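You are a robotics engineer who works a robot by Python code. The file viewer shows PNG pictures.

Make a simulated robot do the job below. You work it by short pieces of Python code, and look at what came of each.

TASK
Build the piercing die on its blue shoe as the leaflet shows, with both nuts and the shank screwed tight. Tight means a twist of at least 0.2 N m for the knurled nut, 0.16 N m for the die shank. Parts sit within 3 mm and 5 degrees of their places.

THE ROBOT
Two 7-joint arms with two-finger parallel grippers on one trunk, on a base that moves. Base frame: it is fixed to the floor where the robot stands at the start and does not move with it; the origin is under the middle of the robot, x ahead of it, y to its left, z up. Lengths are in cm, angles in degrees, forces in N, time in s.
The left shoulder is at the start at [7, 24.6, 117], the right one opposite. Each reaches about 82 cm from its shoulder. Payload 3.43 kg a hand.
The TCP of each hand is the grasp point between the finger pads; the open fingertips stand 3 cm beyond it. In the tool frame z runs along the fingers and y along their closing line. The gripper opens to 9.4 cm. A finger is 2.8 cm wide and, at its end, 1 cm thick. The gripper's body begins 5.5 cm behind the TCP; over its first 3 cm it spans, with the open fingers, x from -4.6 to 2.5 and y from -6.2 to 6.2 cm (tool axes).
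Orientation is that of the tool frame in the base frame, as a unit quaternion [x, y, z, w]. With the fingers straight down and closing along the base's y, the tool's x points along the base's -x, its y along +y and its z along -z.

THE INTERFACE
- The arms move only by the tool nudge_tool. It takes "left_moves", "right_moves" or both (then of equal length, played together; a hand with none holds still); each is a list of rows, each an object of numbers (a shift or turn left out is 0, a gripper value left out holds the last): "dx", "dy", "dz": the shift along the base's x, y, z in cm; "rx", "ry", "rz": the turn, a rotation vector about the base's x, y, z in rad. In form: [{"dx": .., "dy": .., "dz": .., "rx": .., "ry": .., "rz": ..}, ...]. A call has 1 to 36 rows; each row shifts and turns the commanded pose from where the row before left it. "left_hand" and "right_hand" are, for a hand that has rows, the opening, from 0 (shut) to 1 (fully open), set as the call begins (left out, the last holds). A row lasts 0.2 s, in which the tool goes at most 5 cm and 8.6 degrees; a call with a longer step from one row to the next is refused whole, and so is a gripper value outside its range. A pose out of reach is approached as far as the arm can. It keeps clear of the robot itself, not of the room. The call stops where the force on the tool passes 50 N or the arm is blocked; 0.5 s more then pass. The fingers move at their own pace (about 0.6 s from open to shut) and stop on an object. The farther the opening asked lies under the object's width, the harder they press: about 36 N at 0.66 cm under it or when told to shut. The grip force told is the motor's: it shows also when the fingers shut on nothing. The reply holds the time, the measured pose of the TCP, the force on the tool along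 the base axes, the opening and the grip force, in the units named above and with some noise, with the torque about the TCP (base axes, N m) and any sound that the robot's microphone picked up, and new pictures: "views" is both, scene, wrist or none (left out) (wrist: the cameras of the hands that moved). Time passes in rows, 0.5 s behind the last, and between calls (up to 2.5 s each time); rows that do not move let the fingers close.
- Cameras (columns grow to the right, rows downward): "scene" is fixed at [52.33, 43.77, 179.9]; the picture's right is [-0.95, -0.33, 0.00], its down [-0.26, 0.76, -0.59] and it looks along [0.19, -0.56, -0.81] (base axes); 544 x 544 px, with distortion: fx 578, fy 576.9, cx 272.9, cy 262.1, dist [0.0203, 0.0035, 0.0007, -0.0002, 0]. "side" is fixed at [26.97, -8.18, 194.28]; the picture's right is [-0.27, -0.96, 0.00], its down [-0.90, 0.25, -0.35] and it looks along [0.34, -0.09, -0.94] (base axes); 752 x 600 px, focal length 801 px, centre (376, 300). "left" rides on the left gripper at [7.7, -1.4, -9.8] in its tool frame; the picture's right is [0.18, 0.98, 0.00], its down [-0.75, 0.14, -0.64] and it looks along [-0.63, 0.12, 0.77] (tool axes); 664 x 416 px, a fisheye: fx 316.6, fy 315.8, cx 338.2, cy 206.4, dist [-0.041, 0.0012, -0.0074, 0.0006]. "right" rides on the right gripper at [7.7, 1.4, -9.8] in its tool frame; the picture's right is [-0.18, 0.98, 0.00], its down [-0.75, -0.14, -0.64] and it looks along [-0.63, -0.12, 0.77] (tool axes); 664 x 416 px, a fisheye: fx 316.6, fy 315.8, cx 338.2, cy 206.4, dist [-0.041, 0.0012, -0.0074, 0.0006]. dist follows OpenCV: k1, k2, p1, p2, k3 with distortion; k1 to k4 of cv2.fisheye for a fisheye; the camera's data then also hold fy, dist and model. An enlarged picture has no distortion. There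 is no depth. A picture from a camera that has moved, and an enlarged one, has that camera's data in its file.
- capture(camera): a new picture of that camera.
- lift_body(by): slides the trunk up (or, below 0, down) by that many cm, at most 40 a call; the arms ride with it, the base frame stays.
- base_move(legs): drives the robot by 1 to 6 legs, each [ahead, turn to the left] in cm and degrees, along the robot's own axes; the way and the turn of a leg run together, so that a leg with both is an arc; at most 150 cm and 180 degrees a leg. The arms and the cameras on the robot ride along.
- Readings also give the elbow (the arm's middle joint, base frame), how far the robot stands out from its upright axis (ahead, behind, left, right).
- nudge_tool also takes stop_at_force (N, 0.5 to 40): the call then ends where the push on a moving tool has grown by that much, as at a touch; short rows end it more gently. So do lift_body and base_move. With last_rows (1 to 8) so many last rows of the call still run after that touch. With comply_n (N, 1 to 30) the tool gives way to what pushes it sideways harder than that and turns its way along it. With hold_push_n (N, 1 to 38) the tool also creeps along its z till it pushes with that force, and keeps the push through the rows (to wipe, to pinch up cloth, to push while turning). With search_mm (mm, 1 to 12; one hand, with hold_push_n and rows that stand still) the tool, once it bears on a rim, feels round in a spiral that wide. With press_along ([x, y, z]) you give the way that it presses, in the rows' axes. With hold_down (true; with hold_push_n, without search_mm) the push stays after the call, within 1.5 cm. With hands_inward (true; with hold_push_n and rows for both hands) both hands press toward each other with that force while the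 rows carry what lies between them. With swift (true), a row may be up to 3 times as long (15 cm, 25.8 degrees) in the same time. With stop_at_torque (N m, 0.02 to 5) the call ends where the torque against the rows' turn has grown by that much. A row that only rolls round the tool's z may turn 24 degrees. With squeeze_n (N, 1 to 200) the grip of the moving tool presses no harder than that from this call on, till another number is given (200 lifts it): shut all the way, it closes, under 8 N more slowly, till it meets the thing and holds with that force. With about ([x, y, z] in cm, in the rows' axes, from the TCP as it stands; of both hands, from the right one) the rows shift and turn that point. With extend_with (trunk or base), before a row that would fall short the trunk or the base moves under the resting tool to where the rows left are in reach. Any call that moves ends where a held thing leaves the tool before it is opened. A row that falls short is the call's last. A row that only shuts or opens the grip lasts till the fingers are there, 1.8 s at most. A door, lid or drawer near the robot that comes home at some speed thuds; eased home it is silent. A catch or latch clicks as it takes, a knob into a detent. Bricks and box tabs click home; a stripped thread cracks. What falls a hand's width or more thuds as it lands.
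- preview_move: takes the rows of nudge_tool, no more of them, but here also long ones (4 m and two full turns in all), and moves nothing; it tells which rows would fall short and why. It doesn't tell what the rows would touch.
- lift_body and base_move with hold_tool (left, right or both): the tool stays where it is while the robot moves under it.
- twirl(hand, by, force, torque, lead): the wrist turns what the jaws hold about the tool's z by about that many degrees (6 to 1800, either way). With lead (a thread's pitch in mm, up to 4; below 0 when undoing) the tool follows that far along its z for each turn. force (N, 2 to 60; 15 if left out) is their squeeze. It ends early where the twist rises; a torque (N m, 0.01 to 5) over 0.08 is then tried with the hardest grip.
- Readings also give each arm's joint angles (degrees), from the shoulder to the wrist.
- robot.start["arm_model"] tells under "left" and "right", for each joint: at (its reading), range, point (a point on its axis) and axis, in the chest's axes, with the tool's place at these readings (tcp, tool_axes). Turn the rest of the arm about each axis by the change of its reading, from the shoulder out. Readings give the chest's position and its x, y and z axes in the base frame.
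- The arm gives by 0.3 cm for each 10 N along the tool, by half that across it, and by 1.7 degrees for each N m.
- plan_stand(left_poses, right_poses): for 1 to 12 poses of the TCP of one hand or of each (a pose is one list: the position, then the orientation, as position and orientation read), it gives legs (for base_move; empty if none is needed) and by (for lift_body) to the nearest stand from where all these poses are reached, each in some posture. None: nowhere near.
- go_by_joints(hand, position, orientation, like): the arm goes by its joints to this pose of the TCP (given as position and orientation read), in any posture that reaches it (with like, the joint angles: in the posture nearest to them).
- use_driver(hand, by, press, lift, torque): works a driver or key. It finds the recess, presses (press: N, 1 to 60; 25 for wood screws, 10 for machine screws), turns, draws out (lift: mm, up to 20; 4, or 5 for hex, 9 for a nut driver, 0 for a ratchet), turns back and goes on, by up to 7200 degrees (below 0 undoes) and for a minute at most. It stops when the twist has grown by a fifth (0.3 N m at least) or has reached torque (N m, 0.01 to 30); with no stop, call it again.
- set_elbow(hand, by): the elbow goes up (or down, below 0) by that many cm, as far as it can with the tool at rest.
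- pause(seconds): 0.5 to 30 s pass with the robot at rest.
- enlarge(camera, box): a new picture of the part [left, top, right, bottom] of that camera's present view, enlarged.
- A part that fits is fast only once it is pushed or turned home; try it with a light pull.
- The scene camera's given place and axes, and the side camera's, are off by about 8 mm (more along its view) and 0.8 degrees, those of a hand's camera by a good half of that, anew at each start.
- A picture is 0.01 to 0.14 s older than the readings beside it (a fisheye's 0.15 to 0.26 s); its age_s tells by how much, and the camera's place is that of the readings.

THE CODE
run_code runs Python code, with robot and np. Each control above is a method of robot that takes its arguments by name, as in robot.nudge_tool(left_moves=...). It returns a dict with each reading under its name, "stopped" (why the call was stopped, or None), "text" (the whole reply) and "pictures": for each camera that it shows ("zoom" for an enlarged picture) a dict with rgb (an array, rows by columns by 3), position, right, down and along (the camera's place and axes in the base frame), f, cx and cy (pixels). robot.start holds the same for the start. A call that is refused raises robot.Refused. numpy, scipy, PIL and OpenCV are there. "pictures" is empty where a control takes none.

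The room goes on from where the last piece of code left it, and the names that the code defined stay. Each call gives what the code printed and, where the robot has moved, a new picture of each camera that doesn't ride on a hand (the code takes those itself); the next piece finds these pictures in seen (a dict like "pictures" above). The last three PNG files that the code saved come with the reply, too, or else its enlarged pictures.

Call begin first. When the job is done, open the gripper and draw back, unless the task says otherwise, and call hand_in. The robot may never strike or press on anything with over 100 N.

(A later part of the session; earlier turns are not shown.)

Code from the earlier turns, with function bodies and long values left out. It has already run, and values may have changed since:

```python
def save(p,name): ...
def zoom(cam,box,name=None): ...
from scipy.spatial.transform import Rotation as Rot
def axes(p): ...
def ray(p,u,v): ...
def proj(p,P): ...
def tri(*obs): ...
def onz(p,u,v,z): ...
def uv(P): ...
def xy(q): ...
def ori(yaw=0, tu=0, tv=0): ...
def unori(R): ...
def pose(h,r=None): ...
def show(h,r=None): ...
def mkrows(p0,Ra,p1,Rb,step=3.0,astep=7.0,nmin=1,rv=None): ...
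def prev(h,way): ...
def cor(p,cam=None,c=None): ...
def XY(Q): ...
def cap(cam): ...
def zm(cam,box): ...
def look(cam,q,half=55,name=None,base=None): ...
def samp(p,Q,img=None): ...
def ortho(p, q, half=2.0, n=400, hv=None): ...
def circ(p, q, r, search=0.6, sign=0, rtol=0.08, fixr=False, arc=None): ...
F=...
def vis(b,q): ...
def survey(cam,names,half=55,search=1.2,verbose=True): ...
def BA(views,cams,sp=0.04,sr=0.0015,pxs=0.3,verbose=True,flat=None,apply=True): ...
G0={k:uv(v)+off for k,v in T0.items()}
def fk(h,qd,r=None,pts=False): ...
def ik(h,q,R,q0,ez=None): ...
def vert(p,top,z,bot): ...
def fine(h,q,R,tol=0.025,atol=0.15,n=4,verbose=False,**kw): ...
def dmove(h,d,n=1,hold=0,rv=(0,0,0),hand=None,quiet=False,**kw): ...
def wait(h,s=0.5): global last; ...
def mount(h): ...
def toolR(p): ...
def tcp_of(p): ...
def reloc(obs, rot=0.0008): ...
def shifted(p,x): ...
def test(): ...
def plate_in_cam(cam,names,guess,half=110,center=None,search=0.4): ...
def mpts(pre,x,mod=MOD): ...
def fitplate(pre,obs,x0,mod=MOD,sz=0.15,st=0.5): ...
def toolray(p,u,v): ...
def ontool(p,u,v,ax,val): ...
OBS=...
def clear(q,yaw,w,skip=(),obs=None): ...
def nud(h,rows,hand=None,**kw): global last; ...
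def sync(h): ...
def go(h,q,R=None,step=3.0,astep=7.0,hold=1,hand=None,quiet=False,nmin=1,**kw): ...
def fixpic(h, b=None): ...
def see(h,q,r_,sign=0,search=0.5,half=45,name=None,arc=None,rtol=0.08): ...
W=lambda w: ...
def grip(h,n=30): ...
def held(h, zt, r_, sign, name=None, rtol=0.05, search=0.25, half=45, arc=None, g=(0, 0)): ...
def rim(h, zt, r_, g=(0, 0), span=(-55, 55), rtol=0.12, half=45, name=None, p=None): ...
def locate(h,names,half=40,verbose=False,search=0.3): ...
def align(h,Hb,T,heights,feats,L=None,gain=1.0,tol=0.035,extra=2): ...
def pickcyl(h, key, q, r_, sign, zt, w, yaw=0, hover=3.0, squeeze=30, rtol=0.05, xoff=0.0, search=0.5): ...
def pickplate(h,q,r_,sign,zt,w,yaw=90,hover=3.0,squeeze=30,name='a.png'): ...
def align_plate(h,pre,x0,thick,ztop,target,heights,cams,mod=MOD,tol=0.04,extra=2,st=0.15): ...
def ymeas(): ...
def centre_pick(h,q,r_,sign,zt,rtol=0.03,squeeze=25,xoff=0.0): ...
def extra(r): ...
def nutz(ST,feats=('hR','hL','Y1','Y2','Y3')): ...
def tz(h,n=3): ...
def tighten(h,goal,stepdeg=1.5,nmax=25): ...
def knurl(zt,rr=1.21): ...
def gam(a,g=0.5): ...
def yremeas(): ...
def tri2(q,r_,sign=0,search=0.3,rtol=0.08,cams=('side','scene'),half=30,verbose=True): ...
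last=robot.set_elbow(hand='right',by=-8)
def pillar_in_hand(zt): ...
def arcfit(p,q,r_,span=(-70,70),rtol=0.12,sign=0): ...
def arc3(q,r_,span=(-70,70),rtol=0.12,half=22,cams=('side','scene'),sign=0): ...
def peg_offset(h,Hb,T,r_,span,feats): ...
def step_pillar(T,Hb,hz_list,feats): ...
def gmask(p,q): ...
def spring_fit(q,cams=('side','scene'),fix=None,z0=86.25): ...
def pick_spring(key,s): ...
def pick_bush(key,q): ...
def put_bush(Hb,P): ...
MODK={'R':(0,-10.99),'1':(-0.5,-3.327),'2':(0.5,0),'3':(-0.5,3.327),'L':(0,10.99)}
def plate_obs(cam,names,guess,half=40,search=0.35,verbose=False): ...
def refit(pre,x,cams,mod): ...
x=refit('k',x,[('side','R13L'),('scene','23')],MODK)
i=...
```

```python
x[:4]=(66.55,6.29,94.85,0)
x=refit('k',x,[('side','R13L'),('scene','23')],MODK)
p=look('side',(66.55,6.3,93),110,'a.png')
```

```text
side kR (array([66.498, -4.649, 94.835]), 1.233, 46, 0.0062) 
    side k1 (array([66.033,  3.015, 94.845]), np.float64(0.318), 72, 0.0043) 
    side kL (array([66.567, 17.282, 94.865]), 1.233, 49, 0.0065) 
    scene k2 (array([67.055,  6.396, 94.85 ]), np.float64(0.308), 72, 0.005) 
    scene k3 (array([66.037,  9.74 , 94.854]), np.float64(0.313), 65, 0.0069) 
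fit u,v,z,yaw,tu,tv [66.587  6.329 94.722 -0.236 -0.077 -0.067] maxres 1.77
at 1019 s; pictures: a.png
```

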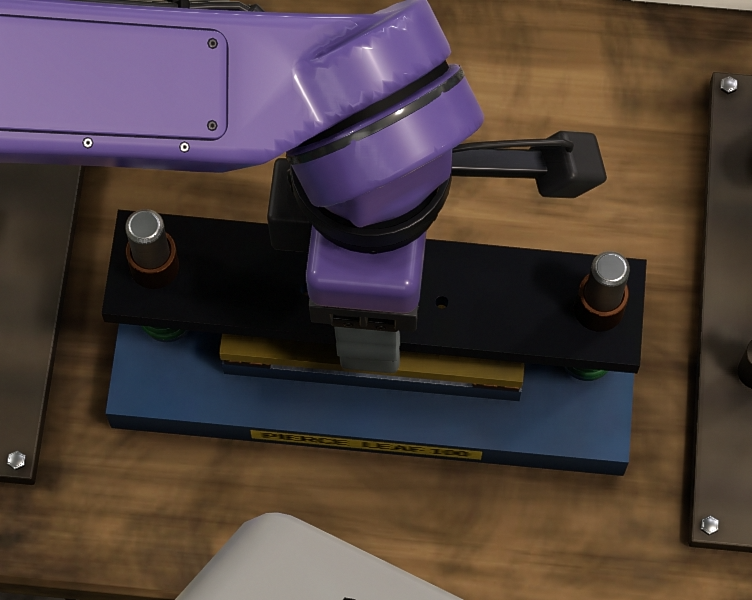

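```python
dmove('left',(0,0,0.05),hold=1)
nud('left',[{}]*4,hand=W(6.9)); show('left'); sync('left')
go('left',(66.55,6.3,99),ori(90,0,0),step=1.0,stop_at_force=6)
go('left',(66.55,6.3,108),ori(90,0,0),step=2.5)
go('left',(68,30,110),ori(90,0,0),step=3.5)
x[:4]=(66.55,6.29,94.65,0); x[4:]=0
g=mpts('k',x,MODK); ob=[]
for cam,names in [('side','R123L'),('scene','123')]: ob+=plate_obs(cam,['k'+n for n in names],g)
x=fitplate('k',ob,x,MODK,st=1.0)
p=look('side',(66.55,6.3,93),110,'a.png'); p=look('scene',(66.55,6.3,93),70,'b.png')
```

```text
left uvz [66.519  6.505 96.08 ] ypr [89.76 -0.99 -0.02] F [-0.2  3.8  1.1] T [-0.25  0.12  0.05] w 5.58 gf 35.7 stop None
left uvz [66.641  6.22  95.98 ] ypr [90.01 -0.19  0.13] F [0.2 0.6 0.3] T [0.02 0.02 0.03] w 6.88 gf 0.0 stop None
left uvz [66.525  6.518 98.49 ] ypr [89.85 -0.35  0.1 ] F [-0.9 -0.   0.8] T [ 0.01 -0.03 -0.02] w 6.88 gf 0.1 stop None
left uvz [ 66.559   6.263 108.02 ] ypr [89.76 -0.04 -0.25] F [-1.2 -0.   0.6] T [-0.01 -0.01  0.01] w 6.88 gf 0.1 stop None
left uvz [ 67.901  30.016 110.17 ] ypr [89.76 -0.1  -0.35] F [ 0.1 -0.6 -0.5] T [-0.01 -0.03 -0.01] w 6.88 gf 0.0 stop None
    side k1 (array([66.136,  3.021, 94.65 ]), np.float64(0.319), 71, 0.0039) 
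    side k2 (array([67.144,  6.351, 94.65 ]), np.float64(0.318), 72, 0.0047) 
    side k3 (array([66.15 ,  9.687, 94.65 ]), np.float64(0.318), 72, 0.0048) 
    side kL (array([66.648, 17.322, 94.65 ]), 1.233, 49, 0.0063) 
    scene k1 (array([66.143,  2.954, 94.65 ]), np.float64(0.312), 72, 0.0047) 
    scene k2 (array([67.143,  6.284, 94.65 ]), np.float64(0.314), 72, 0.004) 
    scene k3 (array([66.162,  9.616, 94.65 ]), np.float64(0.313), 72, 0.0036) 
fit u,v,z,yaw,tu,tv [66.609  6.344 94.739 -0.215 -0.435  0.251] maxres 1.84
at 1027 s; pictures: scene, side, a.png, b.png
```

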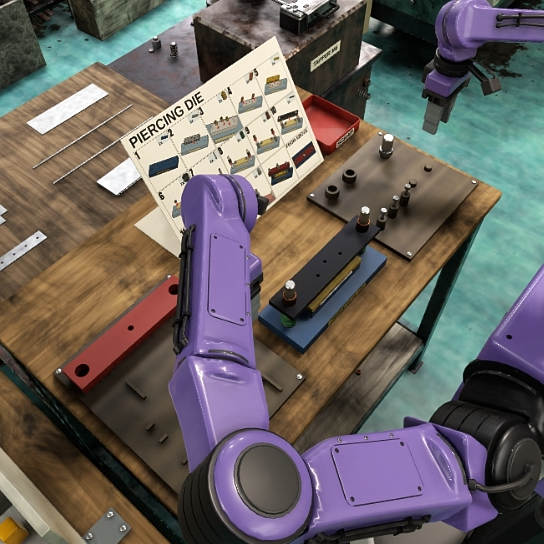

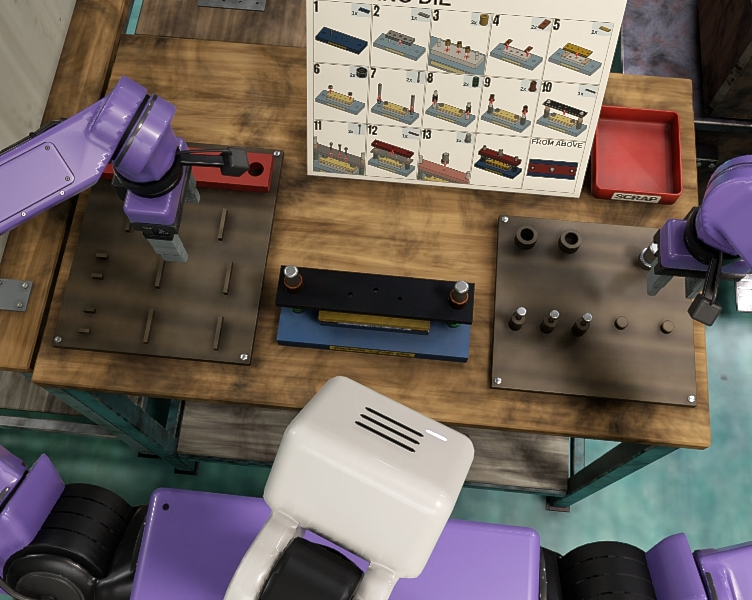

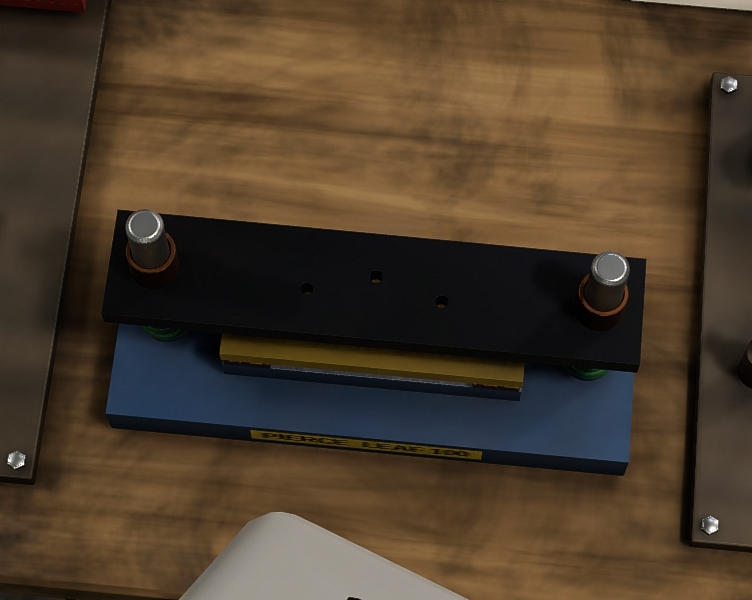

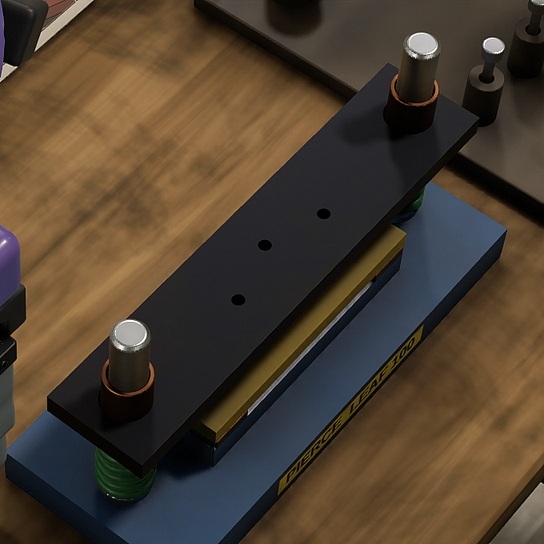

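```python
for k,q in [('k1',(66.1,3.0,94.72)),('k2',(67.1,6.33,94.72)),('k3',(66.1,9.65,94.72))]:
    print(k,tri2(np.array(q),0.313,0))
save(zm('side',[305,110,425,185]),'a.png'); save(zm('side',[410,115,590,195]),'b.png')
```

```text
   tri [66.103  3.014 94.738] [0.005, 0.005] [(np.float64(0.319), 72, 0.0028), (np.float64(0.315), 72, 0.003)]
k1 [66.103  3.014 94.738]
   tri [67.109  6.341 94.742] [0.004, 0.004] [(np.float64(0.319), 72, 0.0045), (np.float64(0.315), 72, 0.0031)]
k2 [67.109  6.341 94.742]
   tri [66.118  9.67  94.745] [0.004, 0.004] [(np.float64(0.317), 72, 0.0046), (np.float64(0.315), 72, 0.0031)]
k3 [66.118  9.67  94.745]
at 1027 s; pictures: a.png, b.png
```

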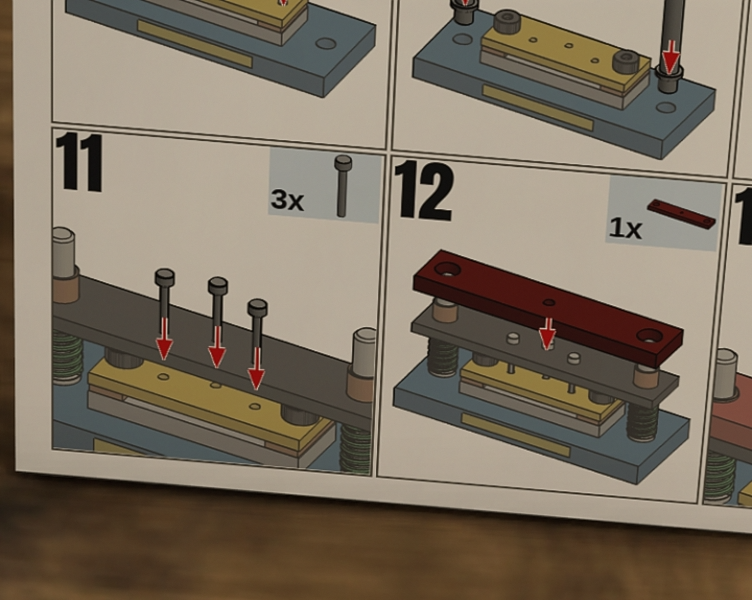

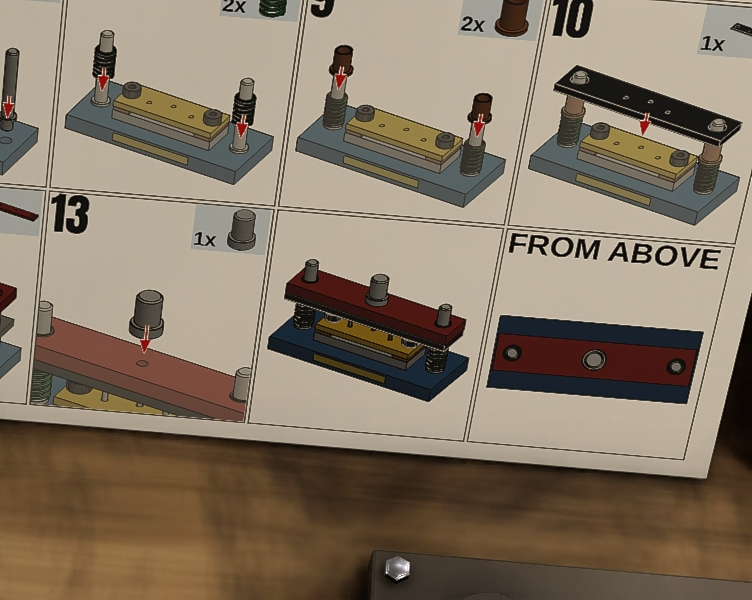

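```python
for k,q in [('K1',(66.103,3.014,94.738)),('K2',(67.109,6.341,94.742)),('K3',(66.118,9.67,94.745))]: F[k]=[np.array(q),0.315,1]
print({k:OBS[k] for k in OBS}); print({k:G0[k] for k in G0 if 'pun' in k or 'shank' in k})
P1=[tri2(np.array(q),0.5,-1,rtol=0.15) for q in [(67.10,-13.69,91.75),(67.08,-18.16,91.75),(67.09,-22.66,91.75)]]
p=look('side',(67.1,-18.2,89.5),50,'a.png'); p=look('scene',(67.1,-18.2,89.5),35,'b.png')
r=go('right',(67.1,-18.16,101),ori(0),hand=W(2.6),hold=2); print(uv(r['right_elbow']))
p=look('right',(67.1,-18.16,90.5),110,'c.png')
```

```text
{'shank': [(78.6, -32.6, 1.2, 91.9), (78.6, -32.6, 1.65, 88.6)], 'pun1': [(np.float64(67.09977031590664), np.float64(-13.69017998731223), 0.56, 91.8)], 'hold0': [(np.float64(67.09977031590664), np.float64(-13.69017998731223), 0.95, 89.6)], 'pun2': [(np.float64(67.07583133312438), np.float64(-18.15667918914736), 0.56, 91.8)], 'hold1': [(np.float64(67.07583133312438), np.float64(-18.15667918914736), 0.95, 89.6)], 'pun3': [(np.float64(67.0875587360162), np.float64(-22.658405656592784), 0.56, 91.8)], 'hold2': [(np.float64(67.0875587360162), np.float64(-22.658405656592784), 0.95, 89.6)], 'plug0': [(np.float64(68.58686736061343), np.float64(-28.642836819055937), 0.9, 87.3)], 'plug1': [(np.float64(68.62171203702204), np.float64(-35.12848524948066), 0.9, 87.3)], 'ph1': [(80.6, -14.7, 1.6, 88.2)], 'ph2': [(80.66, -21.2, 1.6, 88.2)], 'PR': [(np.float64(66.56801523282508), np.float64(-4.6983226611760704), 0.95, 100.1), (np.float64(66.56801523282508), np.float64(-4.6983226611760704), 1.6, 97)], 'PL': [(np.float64(66.53947923561832), np.float64(17.279206401984872), 0.95, 100.1), (np.float64(66.53947923561832), np.float64(17.279206401984872), 1.6, 97)]}
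{'shanktop': array([ 78.595, -32.612,  91.79 ]), 'pun1': array([ 67.1  , -13.69 ,  91.685]), 'pun2': array([ 67.076, -18.157,  91.745]), 'pun3': array([ 67.088, -22.658,  91.797])}
   tri [ 67.086 -13.702  91.788] [0.004, 0.004] [(np.float64(0.585), 72, 0.0104), (np.float64(0.582), 72, 0.0081)]
   tri [ 67.103 -18.195  91.767] [0.012, 0.012] [(np.float64(0.591), 72, 0.0067), (np.float64(0.561), 72, 0.0099)]
   tri [ 67.111 -22.724  91.758] [0.019, 0.019] [(np.float64(0.542), 65, 0.0095), (np.float64(0.579), 68, 0.0091)]
right uvz [ 67.334 -18.159 100.75 ] ypr [ 0.11 -0.09 -0.13] F [ 0.3 -0.6  0.6] T [0.03 0.   0.02] w 2.58 gf 0.1 stop None
[ 44.237 -40.826 128.26 ]
at 1029 s; pictures: scene, side, a.png, b.png, c.png
```

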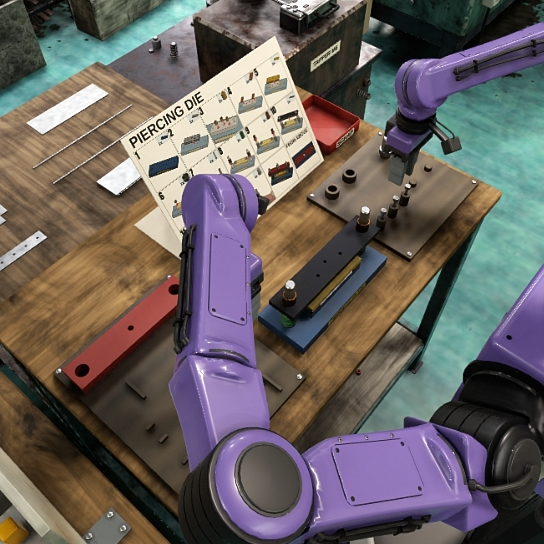

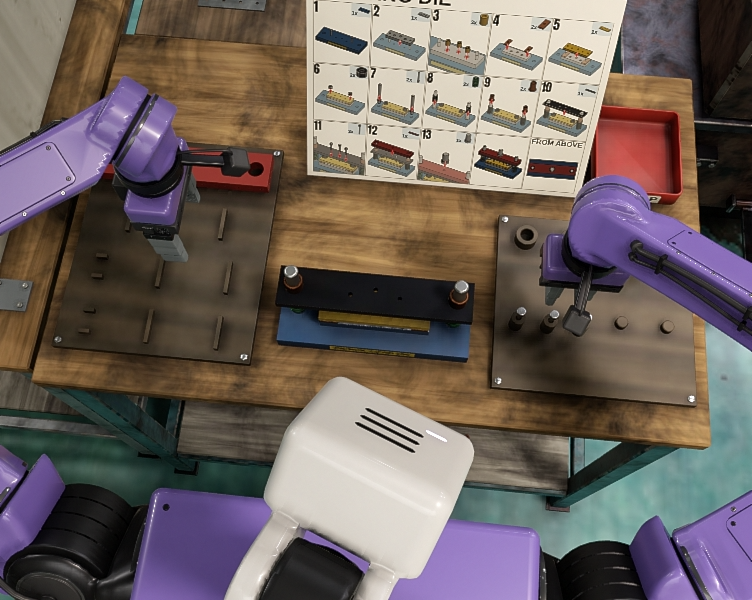

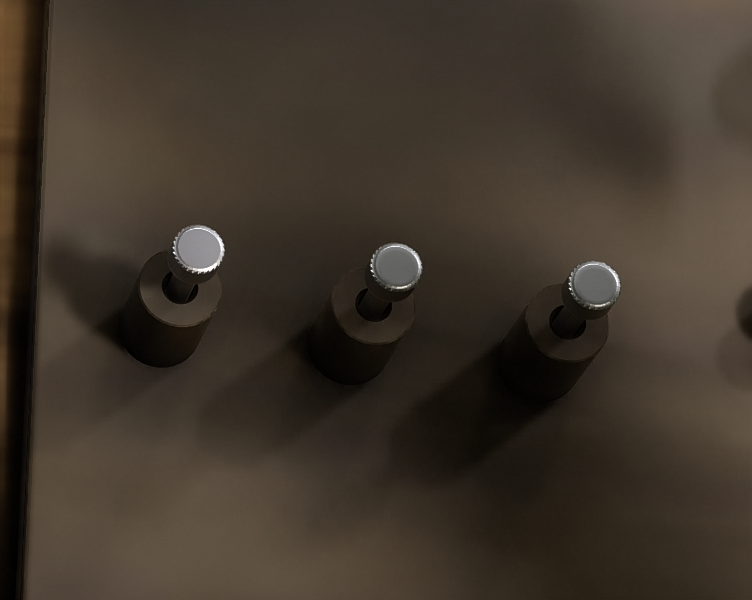

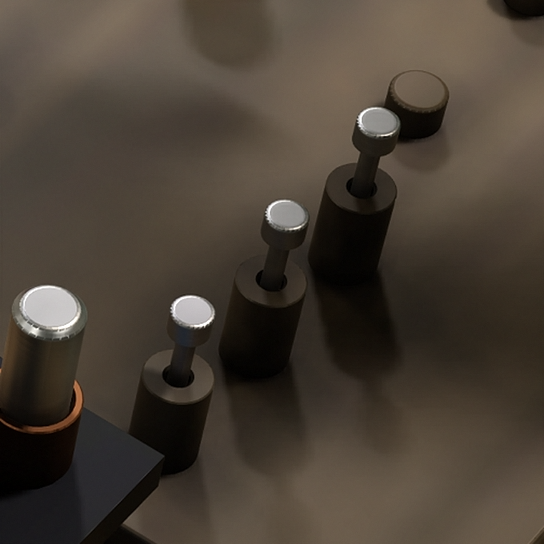

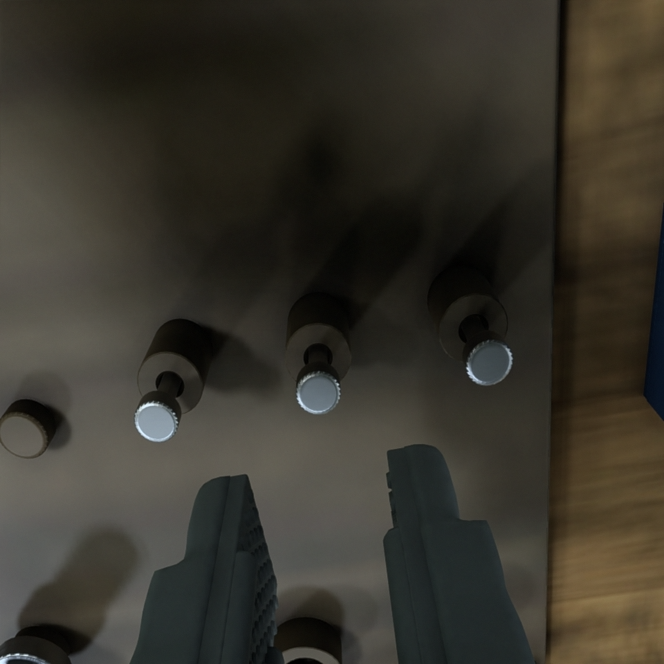

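```python
def pickpunch(q,key,zt=1.8):
    h='right'; q=np.array(q,float)
    print('clearance',clear([q[0],q[1],q[2]+zt],0,2.4,[key]))
    r=go(h,q+[0,0,zt+3.0],ori(0),hold=2,hand=W(2.4),stop_at_force=8); assert not r['stopped']
    for dz in (0.9,0.0):
        c=see(h,q,0.58,-1,0.35,rtol=0.06,half=35); d=c['rel']+[0,0,zt+dz]
        assert np.linalg.norm(c['q']-q)<0.35
        r=dmove(h,d,n=int(np.ceil(np.linalg.norm(d)/0.5)),hold=2,stop_at_force=4,quiet=True); assert not r['stopped']
    c=see(h,q,0.58,-1,0.35,rtol=0.06,half=35,name='a.png'); 
    return c
c=pickpunch(P1[0],'pun1')
```

```text
clearance (0.99, 'hold0')
right uvz [ 66.935 -13.648  96.58 ] ypr [ 0.11 -0.09 -0.13] F [-0.4  0.1  0.2] T [ 0.01 -0.02  0.03] w 2.39 gf 0.0 stop None
   seen [ 67.13  -13.732  91.788] r 0.59 n 61 res 0.0064 rel [ 0.166 -0.02  -4.769] tool [-0.156 -0.013  4.77 ]
   seen [ 67.085 -13.69   91.788] r 0.545 n 43 res 0.01 rel [-0.123  0.128 -2.754] tool [0.128 0.132 2.754]
   seen [ 67.098 -13.689  91.788] r 0.547 n 40 res 0.0084 rel [ 0.037 -0.062 -1.769] tool [-0.038 -0.061  1.769]
at 1035 s; pictures: scene, side, a.png
```

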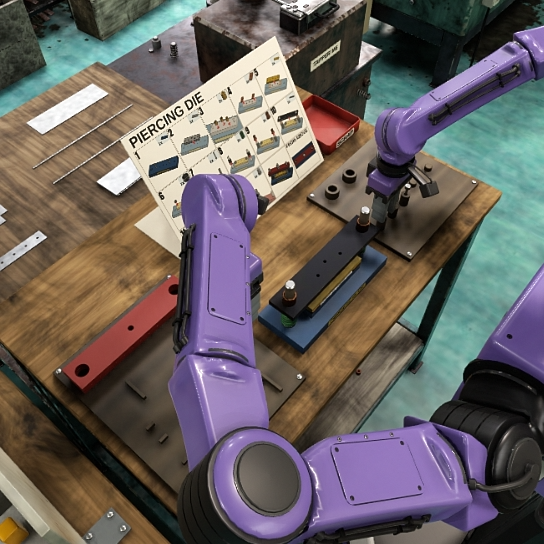

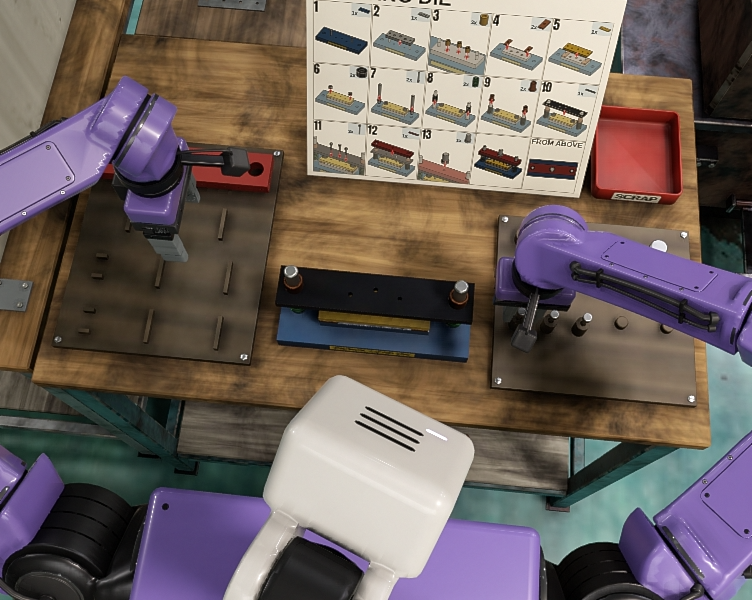

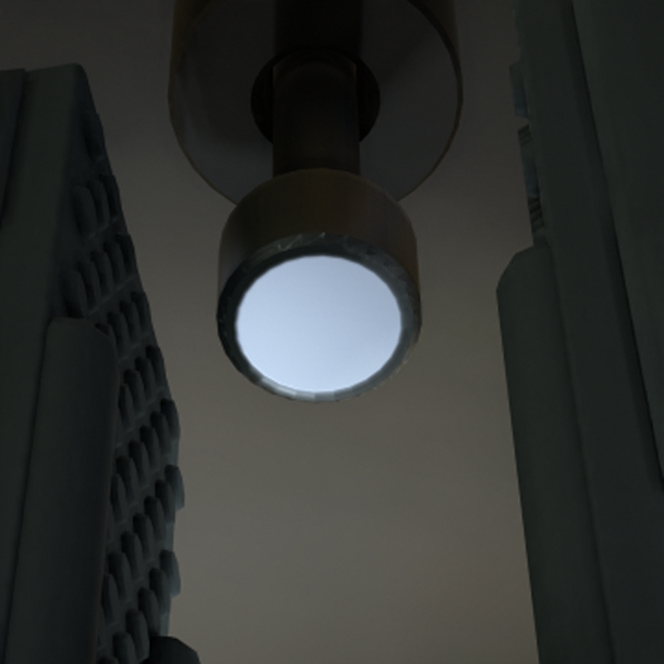

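```python
h='right'
c=see(h,P1[0],0.465,-1,0.2,rtol=0.05,half=35)
grip(h,30)
t0=held(h,1.77,0.465,-1,half=35)
dmove(h,(0,0,1.0),n=3,hold=1,stop_at_force=6); dmove(h,(0,0,3.5),n=4,hold=1,stop_at_force=6)
dmove(h,(0,0,5),n=3,hold=2)
t1=held(h,1.77,0.465,-1,half=35)
t,Rt=pose(h); q=uv(t)+[0,0,-5]
p=look(h,q,45,None); save(gam(p['rgb']) if False else p,'a.png')
look('side',q,30,'b.png'); look('scene',q,25,'c.png')
```

```text
seen [ 67.078 -13.754  91.788] r 0.485 n 67 res 0.0019 rel [ 0.017 -0.127 -1.769] tool [-0.017 -0.126  1.769]
right uvz [ 67.028 -13.527  93.7  ] ypr [ 0.11 -0.09 -0.13] F [-0.1  0.1  0.3] T [-0.01  0.04 -0.05] w 1.07 gf 25.8 stop None
   held [-0.024 -0.02   1.77 ] r 0.486 n 48 res 0.0055
right uvz [ 67.056 -13.709  94.59 ] ypr [ 0.11 -0.09 -0.13] F [-0.  -0.4  0.6] T [ 0.01 -0.04  0.03] w 1.07 gf 25.6 stop None
right uvz [ 67.002 -13.654  98.13 ] ypr [ 0.11 -0.09 -0.13] F [ 0.  -0.3 -0.9] T [-0.01  0.01  0.  ] w 1.07 gf 25.9 stop None
right uvz [ 67.206 -13.683 103.22 ] ypr [ 0.11 -0.09 -0.13] F [-0.7  0.7 -0.3] T [ 0.03  0.01 -0.01] w 1.07 gf 25.9 stop None
   held [-0.019 -0.023  1.77 ] r 0.485 n 58 res 0.006
at 1040 s; pictures: scene, side, a.png, b.png, c.png
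```

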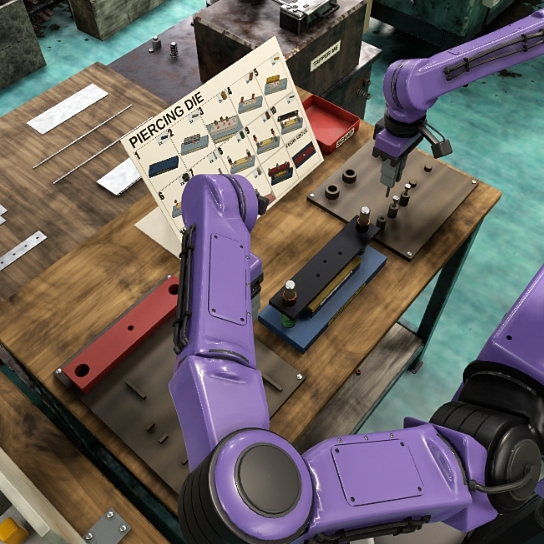

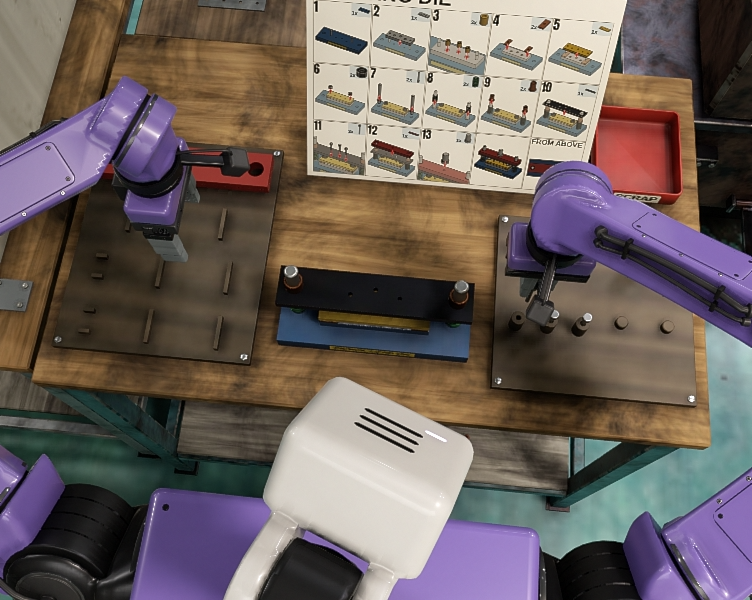

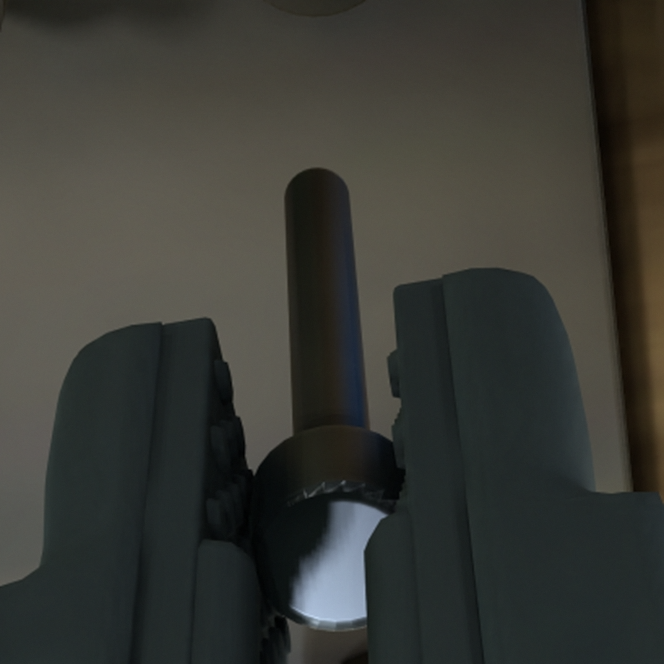

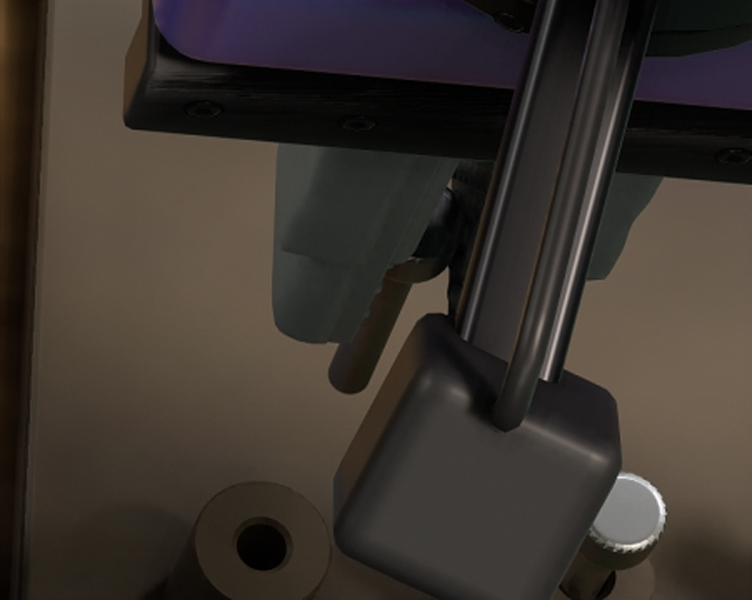

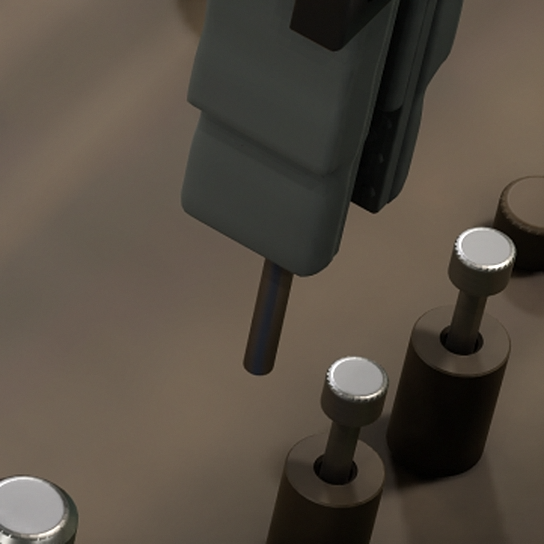

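```python
def tipcirc(p,q,r_=0.29,span=80,search=0.2,sign=1,fixr=True,rtol=0.08):
    d=uv(p['position'])-q; a=np.degrees(np.arctan2(d[1],d[0]))
    return circ(p,q,r_,search,sign,rtol=rtol,fixr=fixr,arc=(a-span,a+span))
b,x0=fixpic(h); t,Rt=tcp_of(b); q=uv(t+Rt.apply([0,0,7.25]))
Ps=[shifted(look(h,q,35,None,b),x0),look('side',q,25),look('scene',q,20)]
for it in range(2):
    cs=[tipcirc(p,q,fixr=False) for p in Ps]
    print([(c['q'],round(c['r'],3),c['n'],round(c['res'],4)) if c else None for c in cs])
    cs=[tipcirc(p,q) for p in Ps]
    X,e=tri(*[(p,*c['px']) for p,c in zip(Ps,cs) if c]); q=uv(X); print(q,e)
t,Rt=tcp_of(Ps[0]); print('tool',Rt.inv().apply(X-t), 'wrist only',ontool(Ps[0],*cs[0]['px'],2,7.25))
```

```text
[(array([ 67.177, -13.782,  95.818]), np.float64(0.275), 72, 0.0005), (array([ 67.108, -13.749,  95.818]), np.float64(0.272), 72, 0.0018), (array([ 67.094, -13.721,  95.818]), np.float64(0.261), 72, 0.0027)]
[ 67.145 -13.77   95.816] [0.048, 0.019, 0.031]
[(array([ 67.179, -13.782,  95.816]), np.float64(0.275), 72, 0.0011), (array([ 67.109, -13.749,  95.816]), np.float64(0.273), 72, 0.0022), (array([ 67.095, -13.723,  95.816]), np.float64(0.261), 72, 0.003)]
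[ 67.145 -13.77   95.817] [0.049, 0.019, 0.032]
tool [-0.013 -0.113  7.324] wrist only [-0.03  -0.123  7.25 ]
at 1040 s; pictures: 2186_zoom.png, 2188_zoom.png, 2190_zoom.png
```

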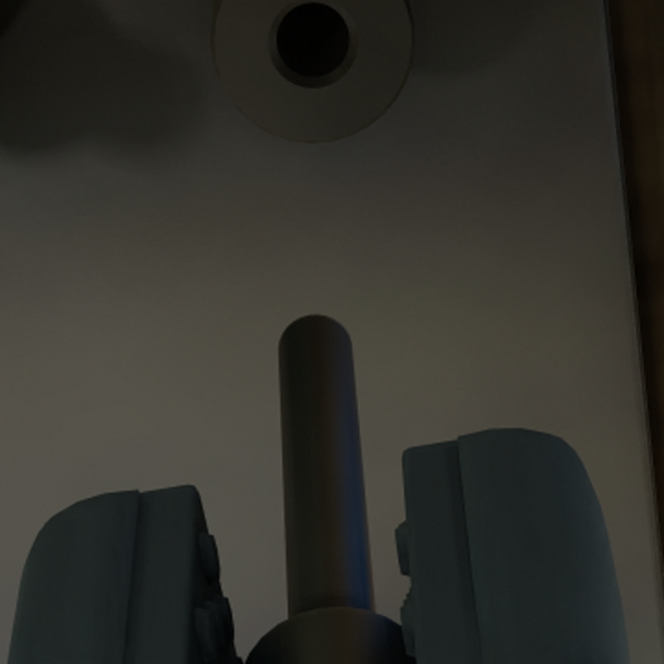

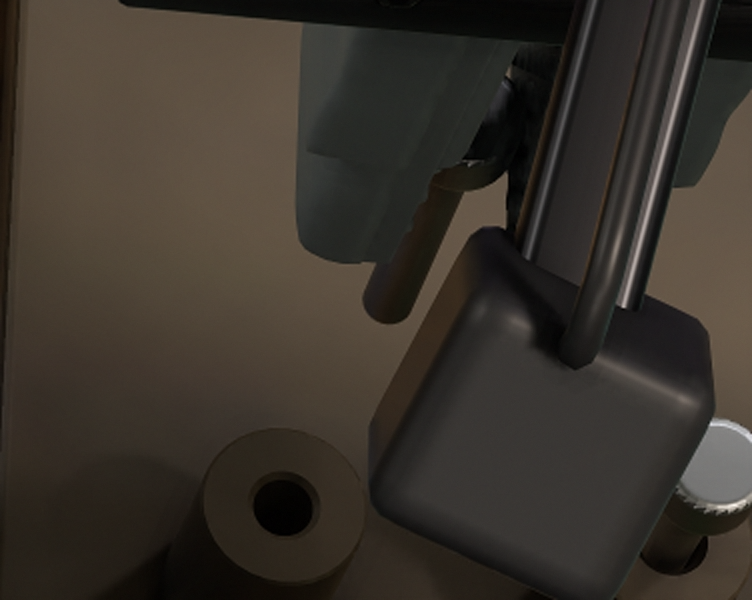

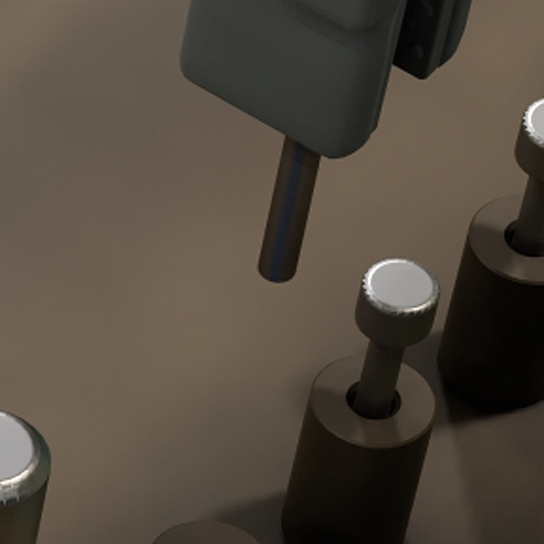

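```python
def tiptool(h,zt,L=5.5,g=(0,0),name=None):
    b=cap(h); t,Rt=tcp_of(b); q=uv(t+Rt.apply([g[0],g[1],zt+L])); p=look(h,q,35,name,b)
    c=tipcirc(p,q,0.275,search=0.3); tl=ontool(p,*c['px'],2,zt+L); print('   tip',tl,c['n'],round(c['res'],4)); return tl
Tp=tiptool(h,1.77); Hd=held(h,1.77,0.485,-1,half=35)
def uprightR(Hd,Tp,yaw=0):
    R=ori(yaw); a=R.apply((Tp-Hd)/np.linalg.norm(Tp-Hd)); return Rot.from_rotvec(np.cross(a,[0,0,-1]))*R
Ru=uprightR(Hd,Tp); print(unori(Ru))
go('left',(68,40,112),ori(90),step=3.5,quiet=True)
go(h,(67.1,-13.7,110),Ru,quiet=True)
T=F['K3'][0]
q=T-uv(Ru.apply(Tp))
go(h,(q[0],q[1],110),Ru,quiet=True); print(uv(last['right_elbow']),last['right_joint angles'])
go(h,q+[0,0,1.5],Ru,step=1.5,hold=2,stop_at_force=5)
L=locate(h,['K1','K2','K3','tL','tR'],verbose=True)
look(h,T,70,'a.png'); look('scene',T+[0,0,1],25,'b.png'); look('side',T+[0,0,1],35,'c.png')
```

```text
tip [-0.021 -0.122  7.27 ] 72 0.0002
   held [-0.022 -0.017  1.77 ] r 0.485 n 59 res 0.0049
[ 0.     1.091 -0.007]
[ 51.706 -20.317 135.53 ] [131.5, 8.0, 64.6, 91.6, -21.3, -88.5, 93.6]
right uvz [ 66.215   9.723 103.45 ] ypr [0.22 0.92 0.06] F [0.7 0.7 0.5] T [0.   0.02 0.  ] w 1.08 gf 26.1 stop None
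    K1 (array([-0.013,  0.014,  0.   ]), np.float64(0.321), 72, 0.0025) 
    K2 (array([-0.003,  0.025,  0.   ]), np.float64(0.323), 66, 0.0025) 
    K3 (array([-0.01 ,  0.032,  0.   ]), np.float64(0.324), 58, 0.0018) 
    tL (array([ 0.188, -0.261,  0.   ]), np.float64(0.293), 63, 0.0115) BAD
    tR (array([ 0.065, -0.014,  0.   ]), np.float64(0.289), 60, 0.0129) BAD
   located [ 66.185   9.654 103.424] [0.1  0.93 0.17] ['K1', 'K2', 'K3'] maxres 0.39 shift [ 0.038 -0.033 -0.056]
at 1048 s; pictures: scene, side, a.png, b.png, c.png
```

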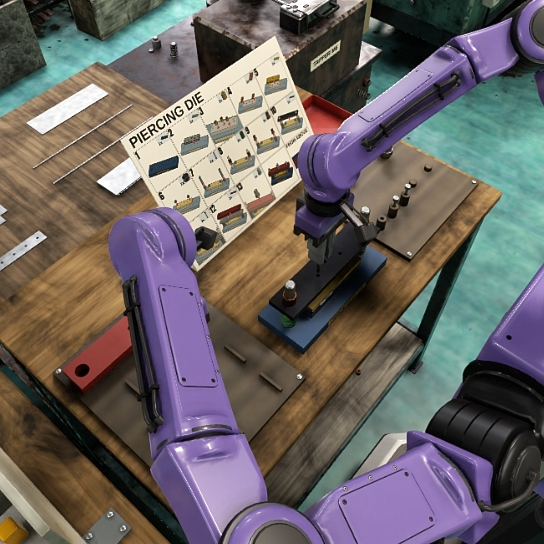

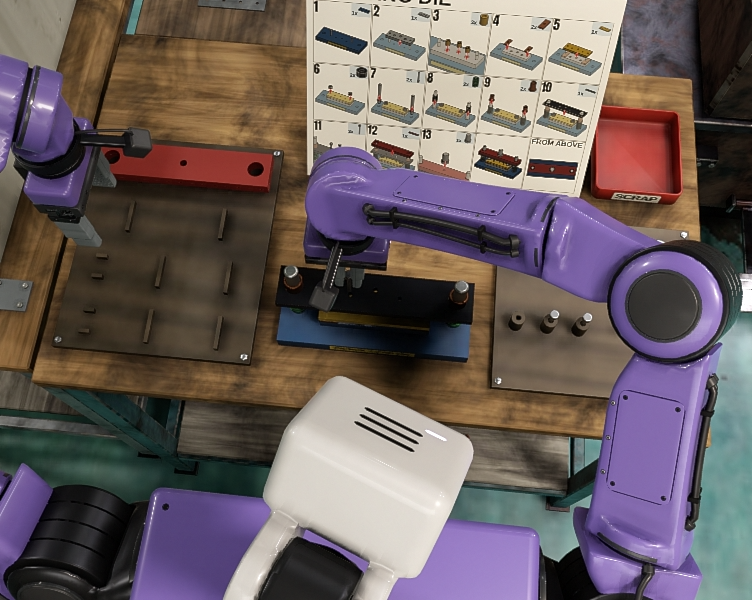

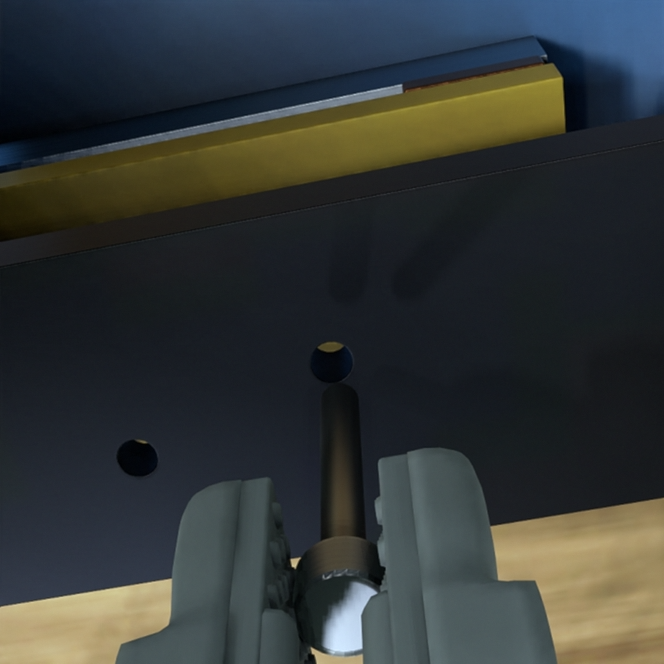

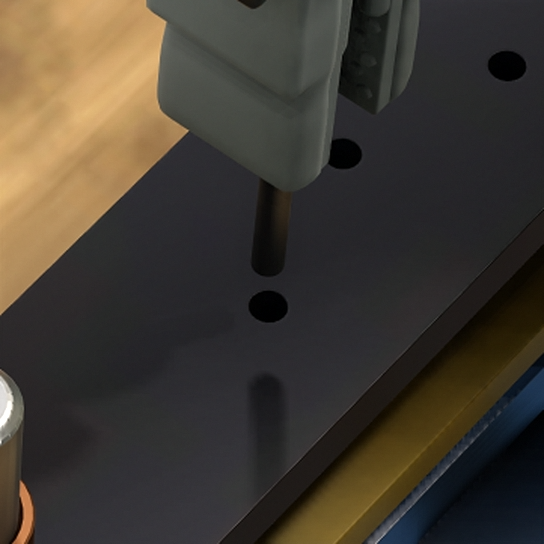

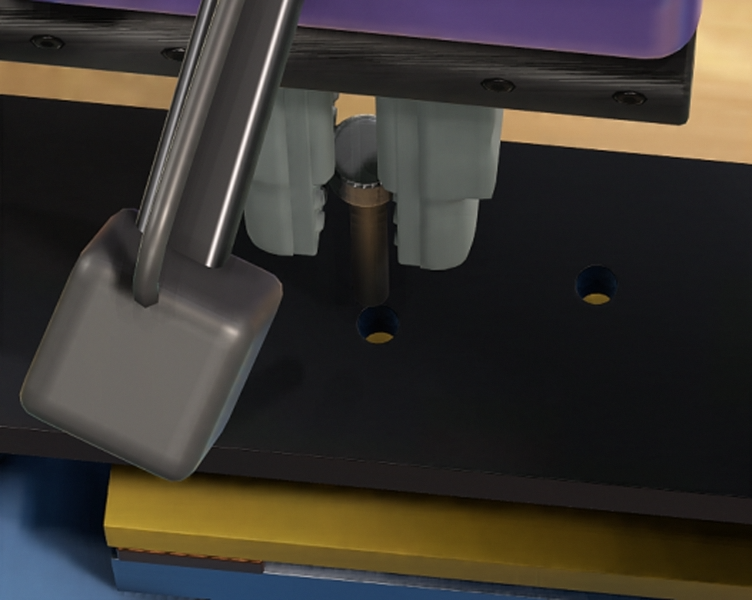

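```python
e=align(h,Tp,T,[0.8,0.45,0.22],['K1','K2'],L=L,tol=0.035)
look(h,T,35,'a.png'); look('scene',T+[0,0,0.5],18,'b.png'); look('side',T+[0,0,0.5],22,'c.png');
```

```text
offset [ 0.067 -0.019  1.408]
   located [ 66.178   9.687 102.813] [0.21 0.94 0.13] ['K1', 'K2'] maxres 0.2 shift [0.144 0.018 0.014]
  offset [0.065 0.014 0.797]
   located [ 66.042   9.668 102.514] [0.22 0.93 0.15] ['K1', 'K2'] maxres 0.02 shift [ 0.004  0.006 -0.011]
  offset [-0.074 -0.006  0.498]
   located [ 66.07    9.697 102.292] [0.2  0.92 0.24] ['K1', 'K2'] maxres 0.01 shift [-0.007 -0.066  0.029]
  offset [-0.056  0.022  0.276]
   located [ 66.187   9.689 102.234] [0.11 0.97 0.14] ['K1', 'K2'] maxres 0.11 shift [-0.017 -0.003  0.038]
  offset [0.073 0.02  0.218]
   located [ 66.145   9.71  102.202] [ 0.23  1.01 -0.07] ['K1', 'K2'] maxres 0.06 shift [ 0.022  0.03  -0.028]
  offset [0.057 0.047 0.186]
at 1052 s; pictures: scene, side, a.png, b.png, c.png
```

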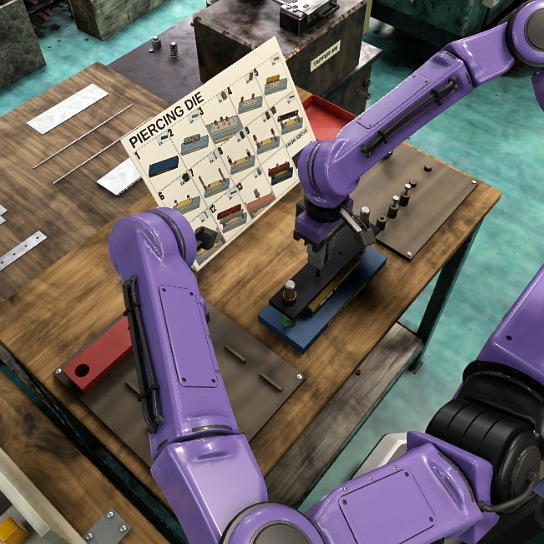

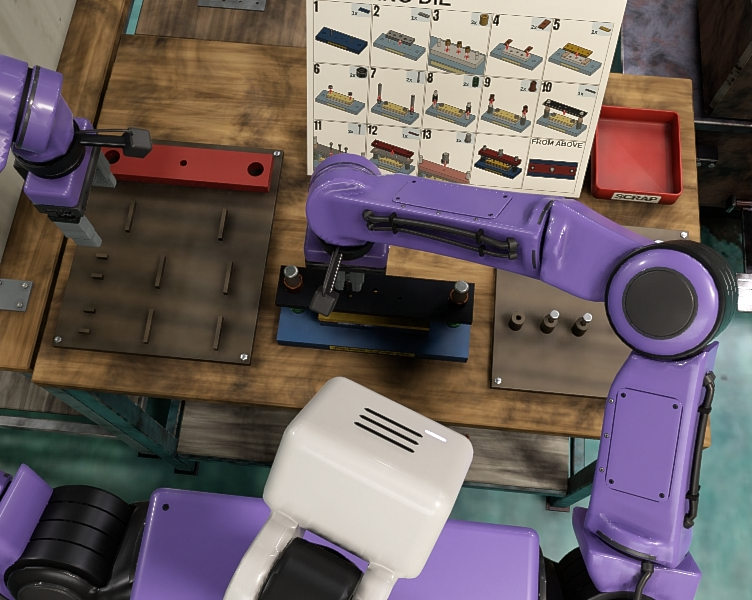

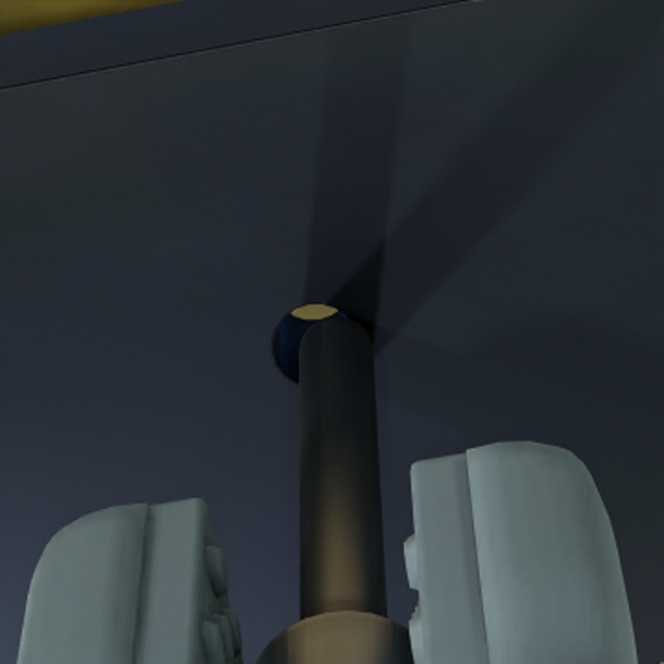

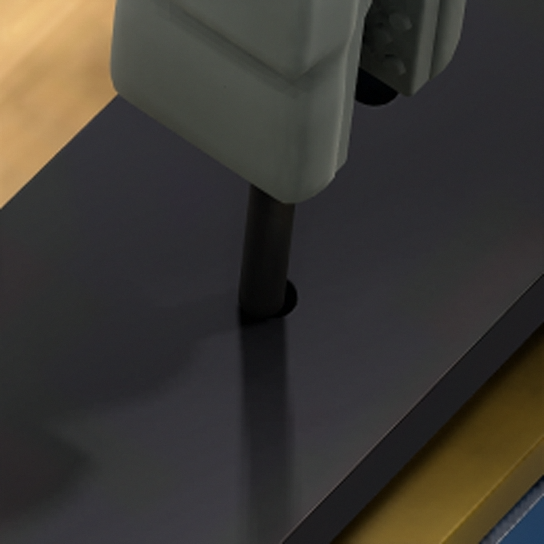

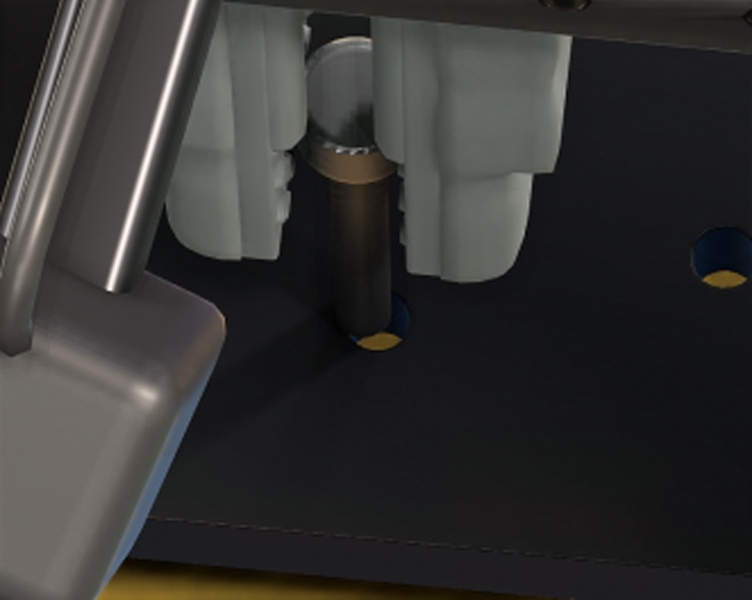

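```python
show(h)
dmove(h,(0,0,1.4),n=2,hold=2)
def tiptool(h,zt,L=5.5,g=(0,0),name=None,sign=1):
    b=cap(h); t,Rt=tcp_of(b); q=uv(t+Rt.apply([g[0],g[1],zt+L])); p=look(h,q,35,name,b)
    c=tipcirc(p,q,0.275,search=0.2,sign=sign); tl=ontool(p,*c['px'],2,zt+L); print('   tip',tl,c['n'],round(c['res'],4)); return tl
Tp=tiptool(h,1.77,name='a.png'); Hd=held(h,1.77,0.485,-1,half=35)
```

```text
right uvz [ 66.161   9.724 102.24 ] ypr [-0.    1.08 -0.15] F [1.4 0.  2.8] T [ 0.04 -0.06 -0.03] w 1.08 gf 26.1 stop None
right uvz [ 66.122   9.687 103.54 ] ypr [0.11 0.92 0.06] F [ 0.4 -0.   0.3] T [ 0.   -0.01 -0.01] w 1.08 gf 26.0 stop None
   tip [ 0.152 -0.082  7.27 ] 66 0.0084
   held [ 0.046 -0.011  1.77 ] r 0.475 n 64 res 0.005
at 1053 s; pictures: scene, side, a.png
```

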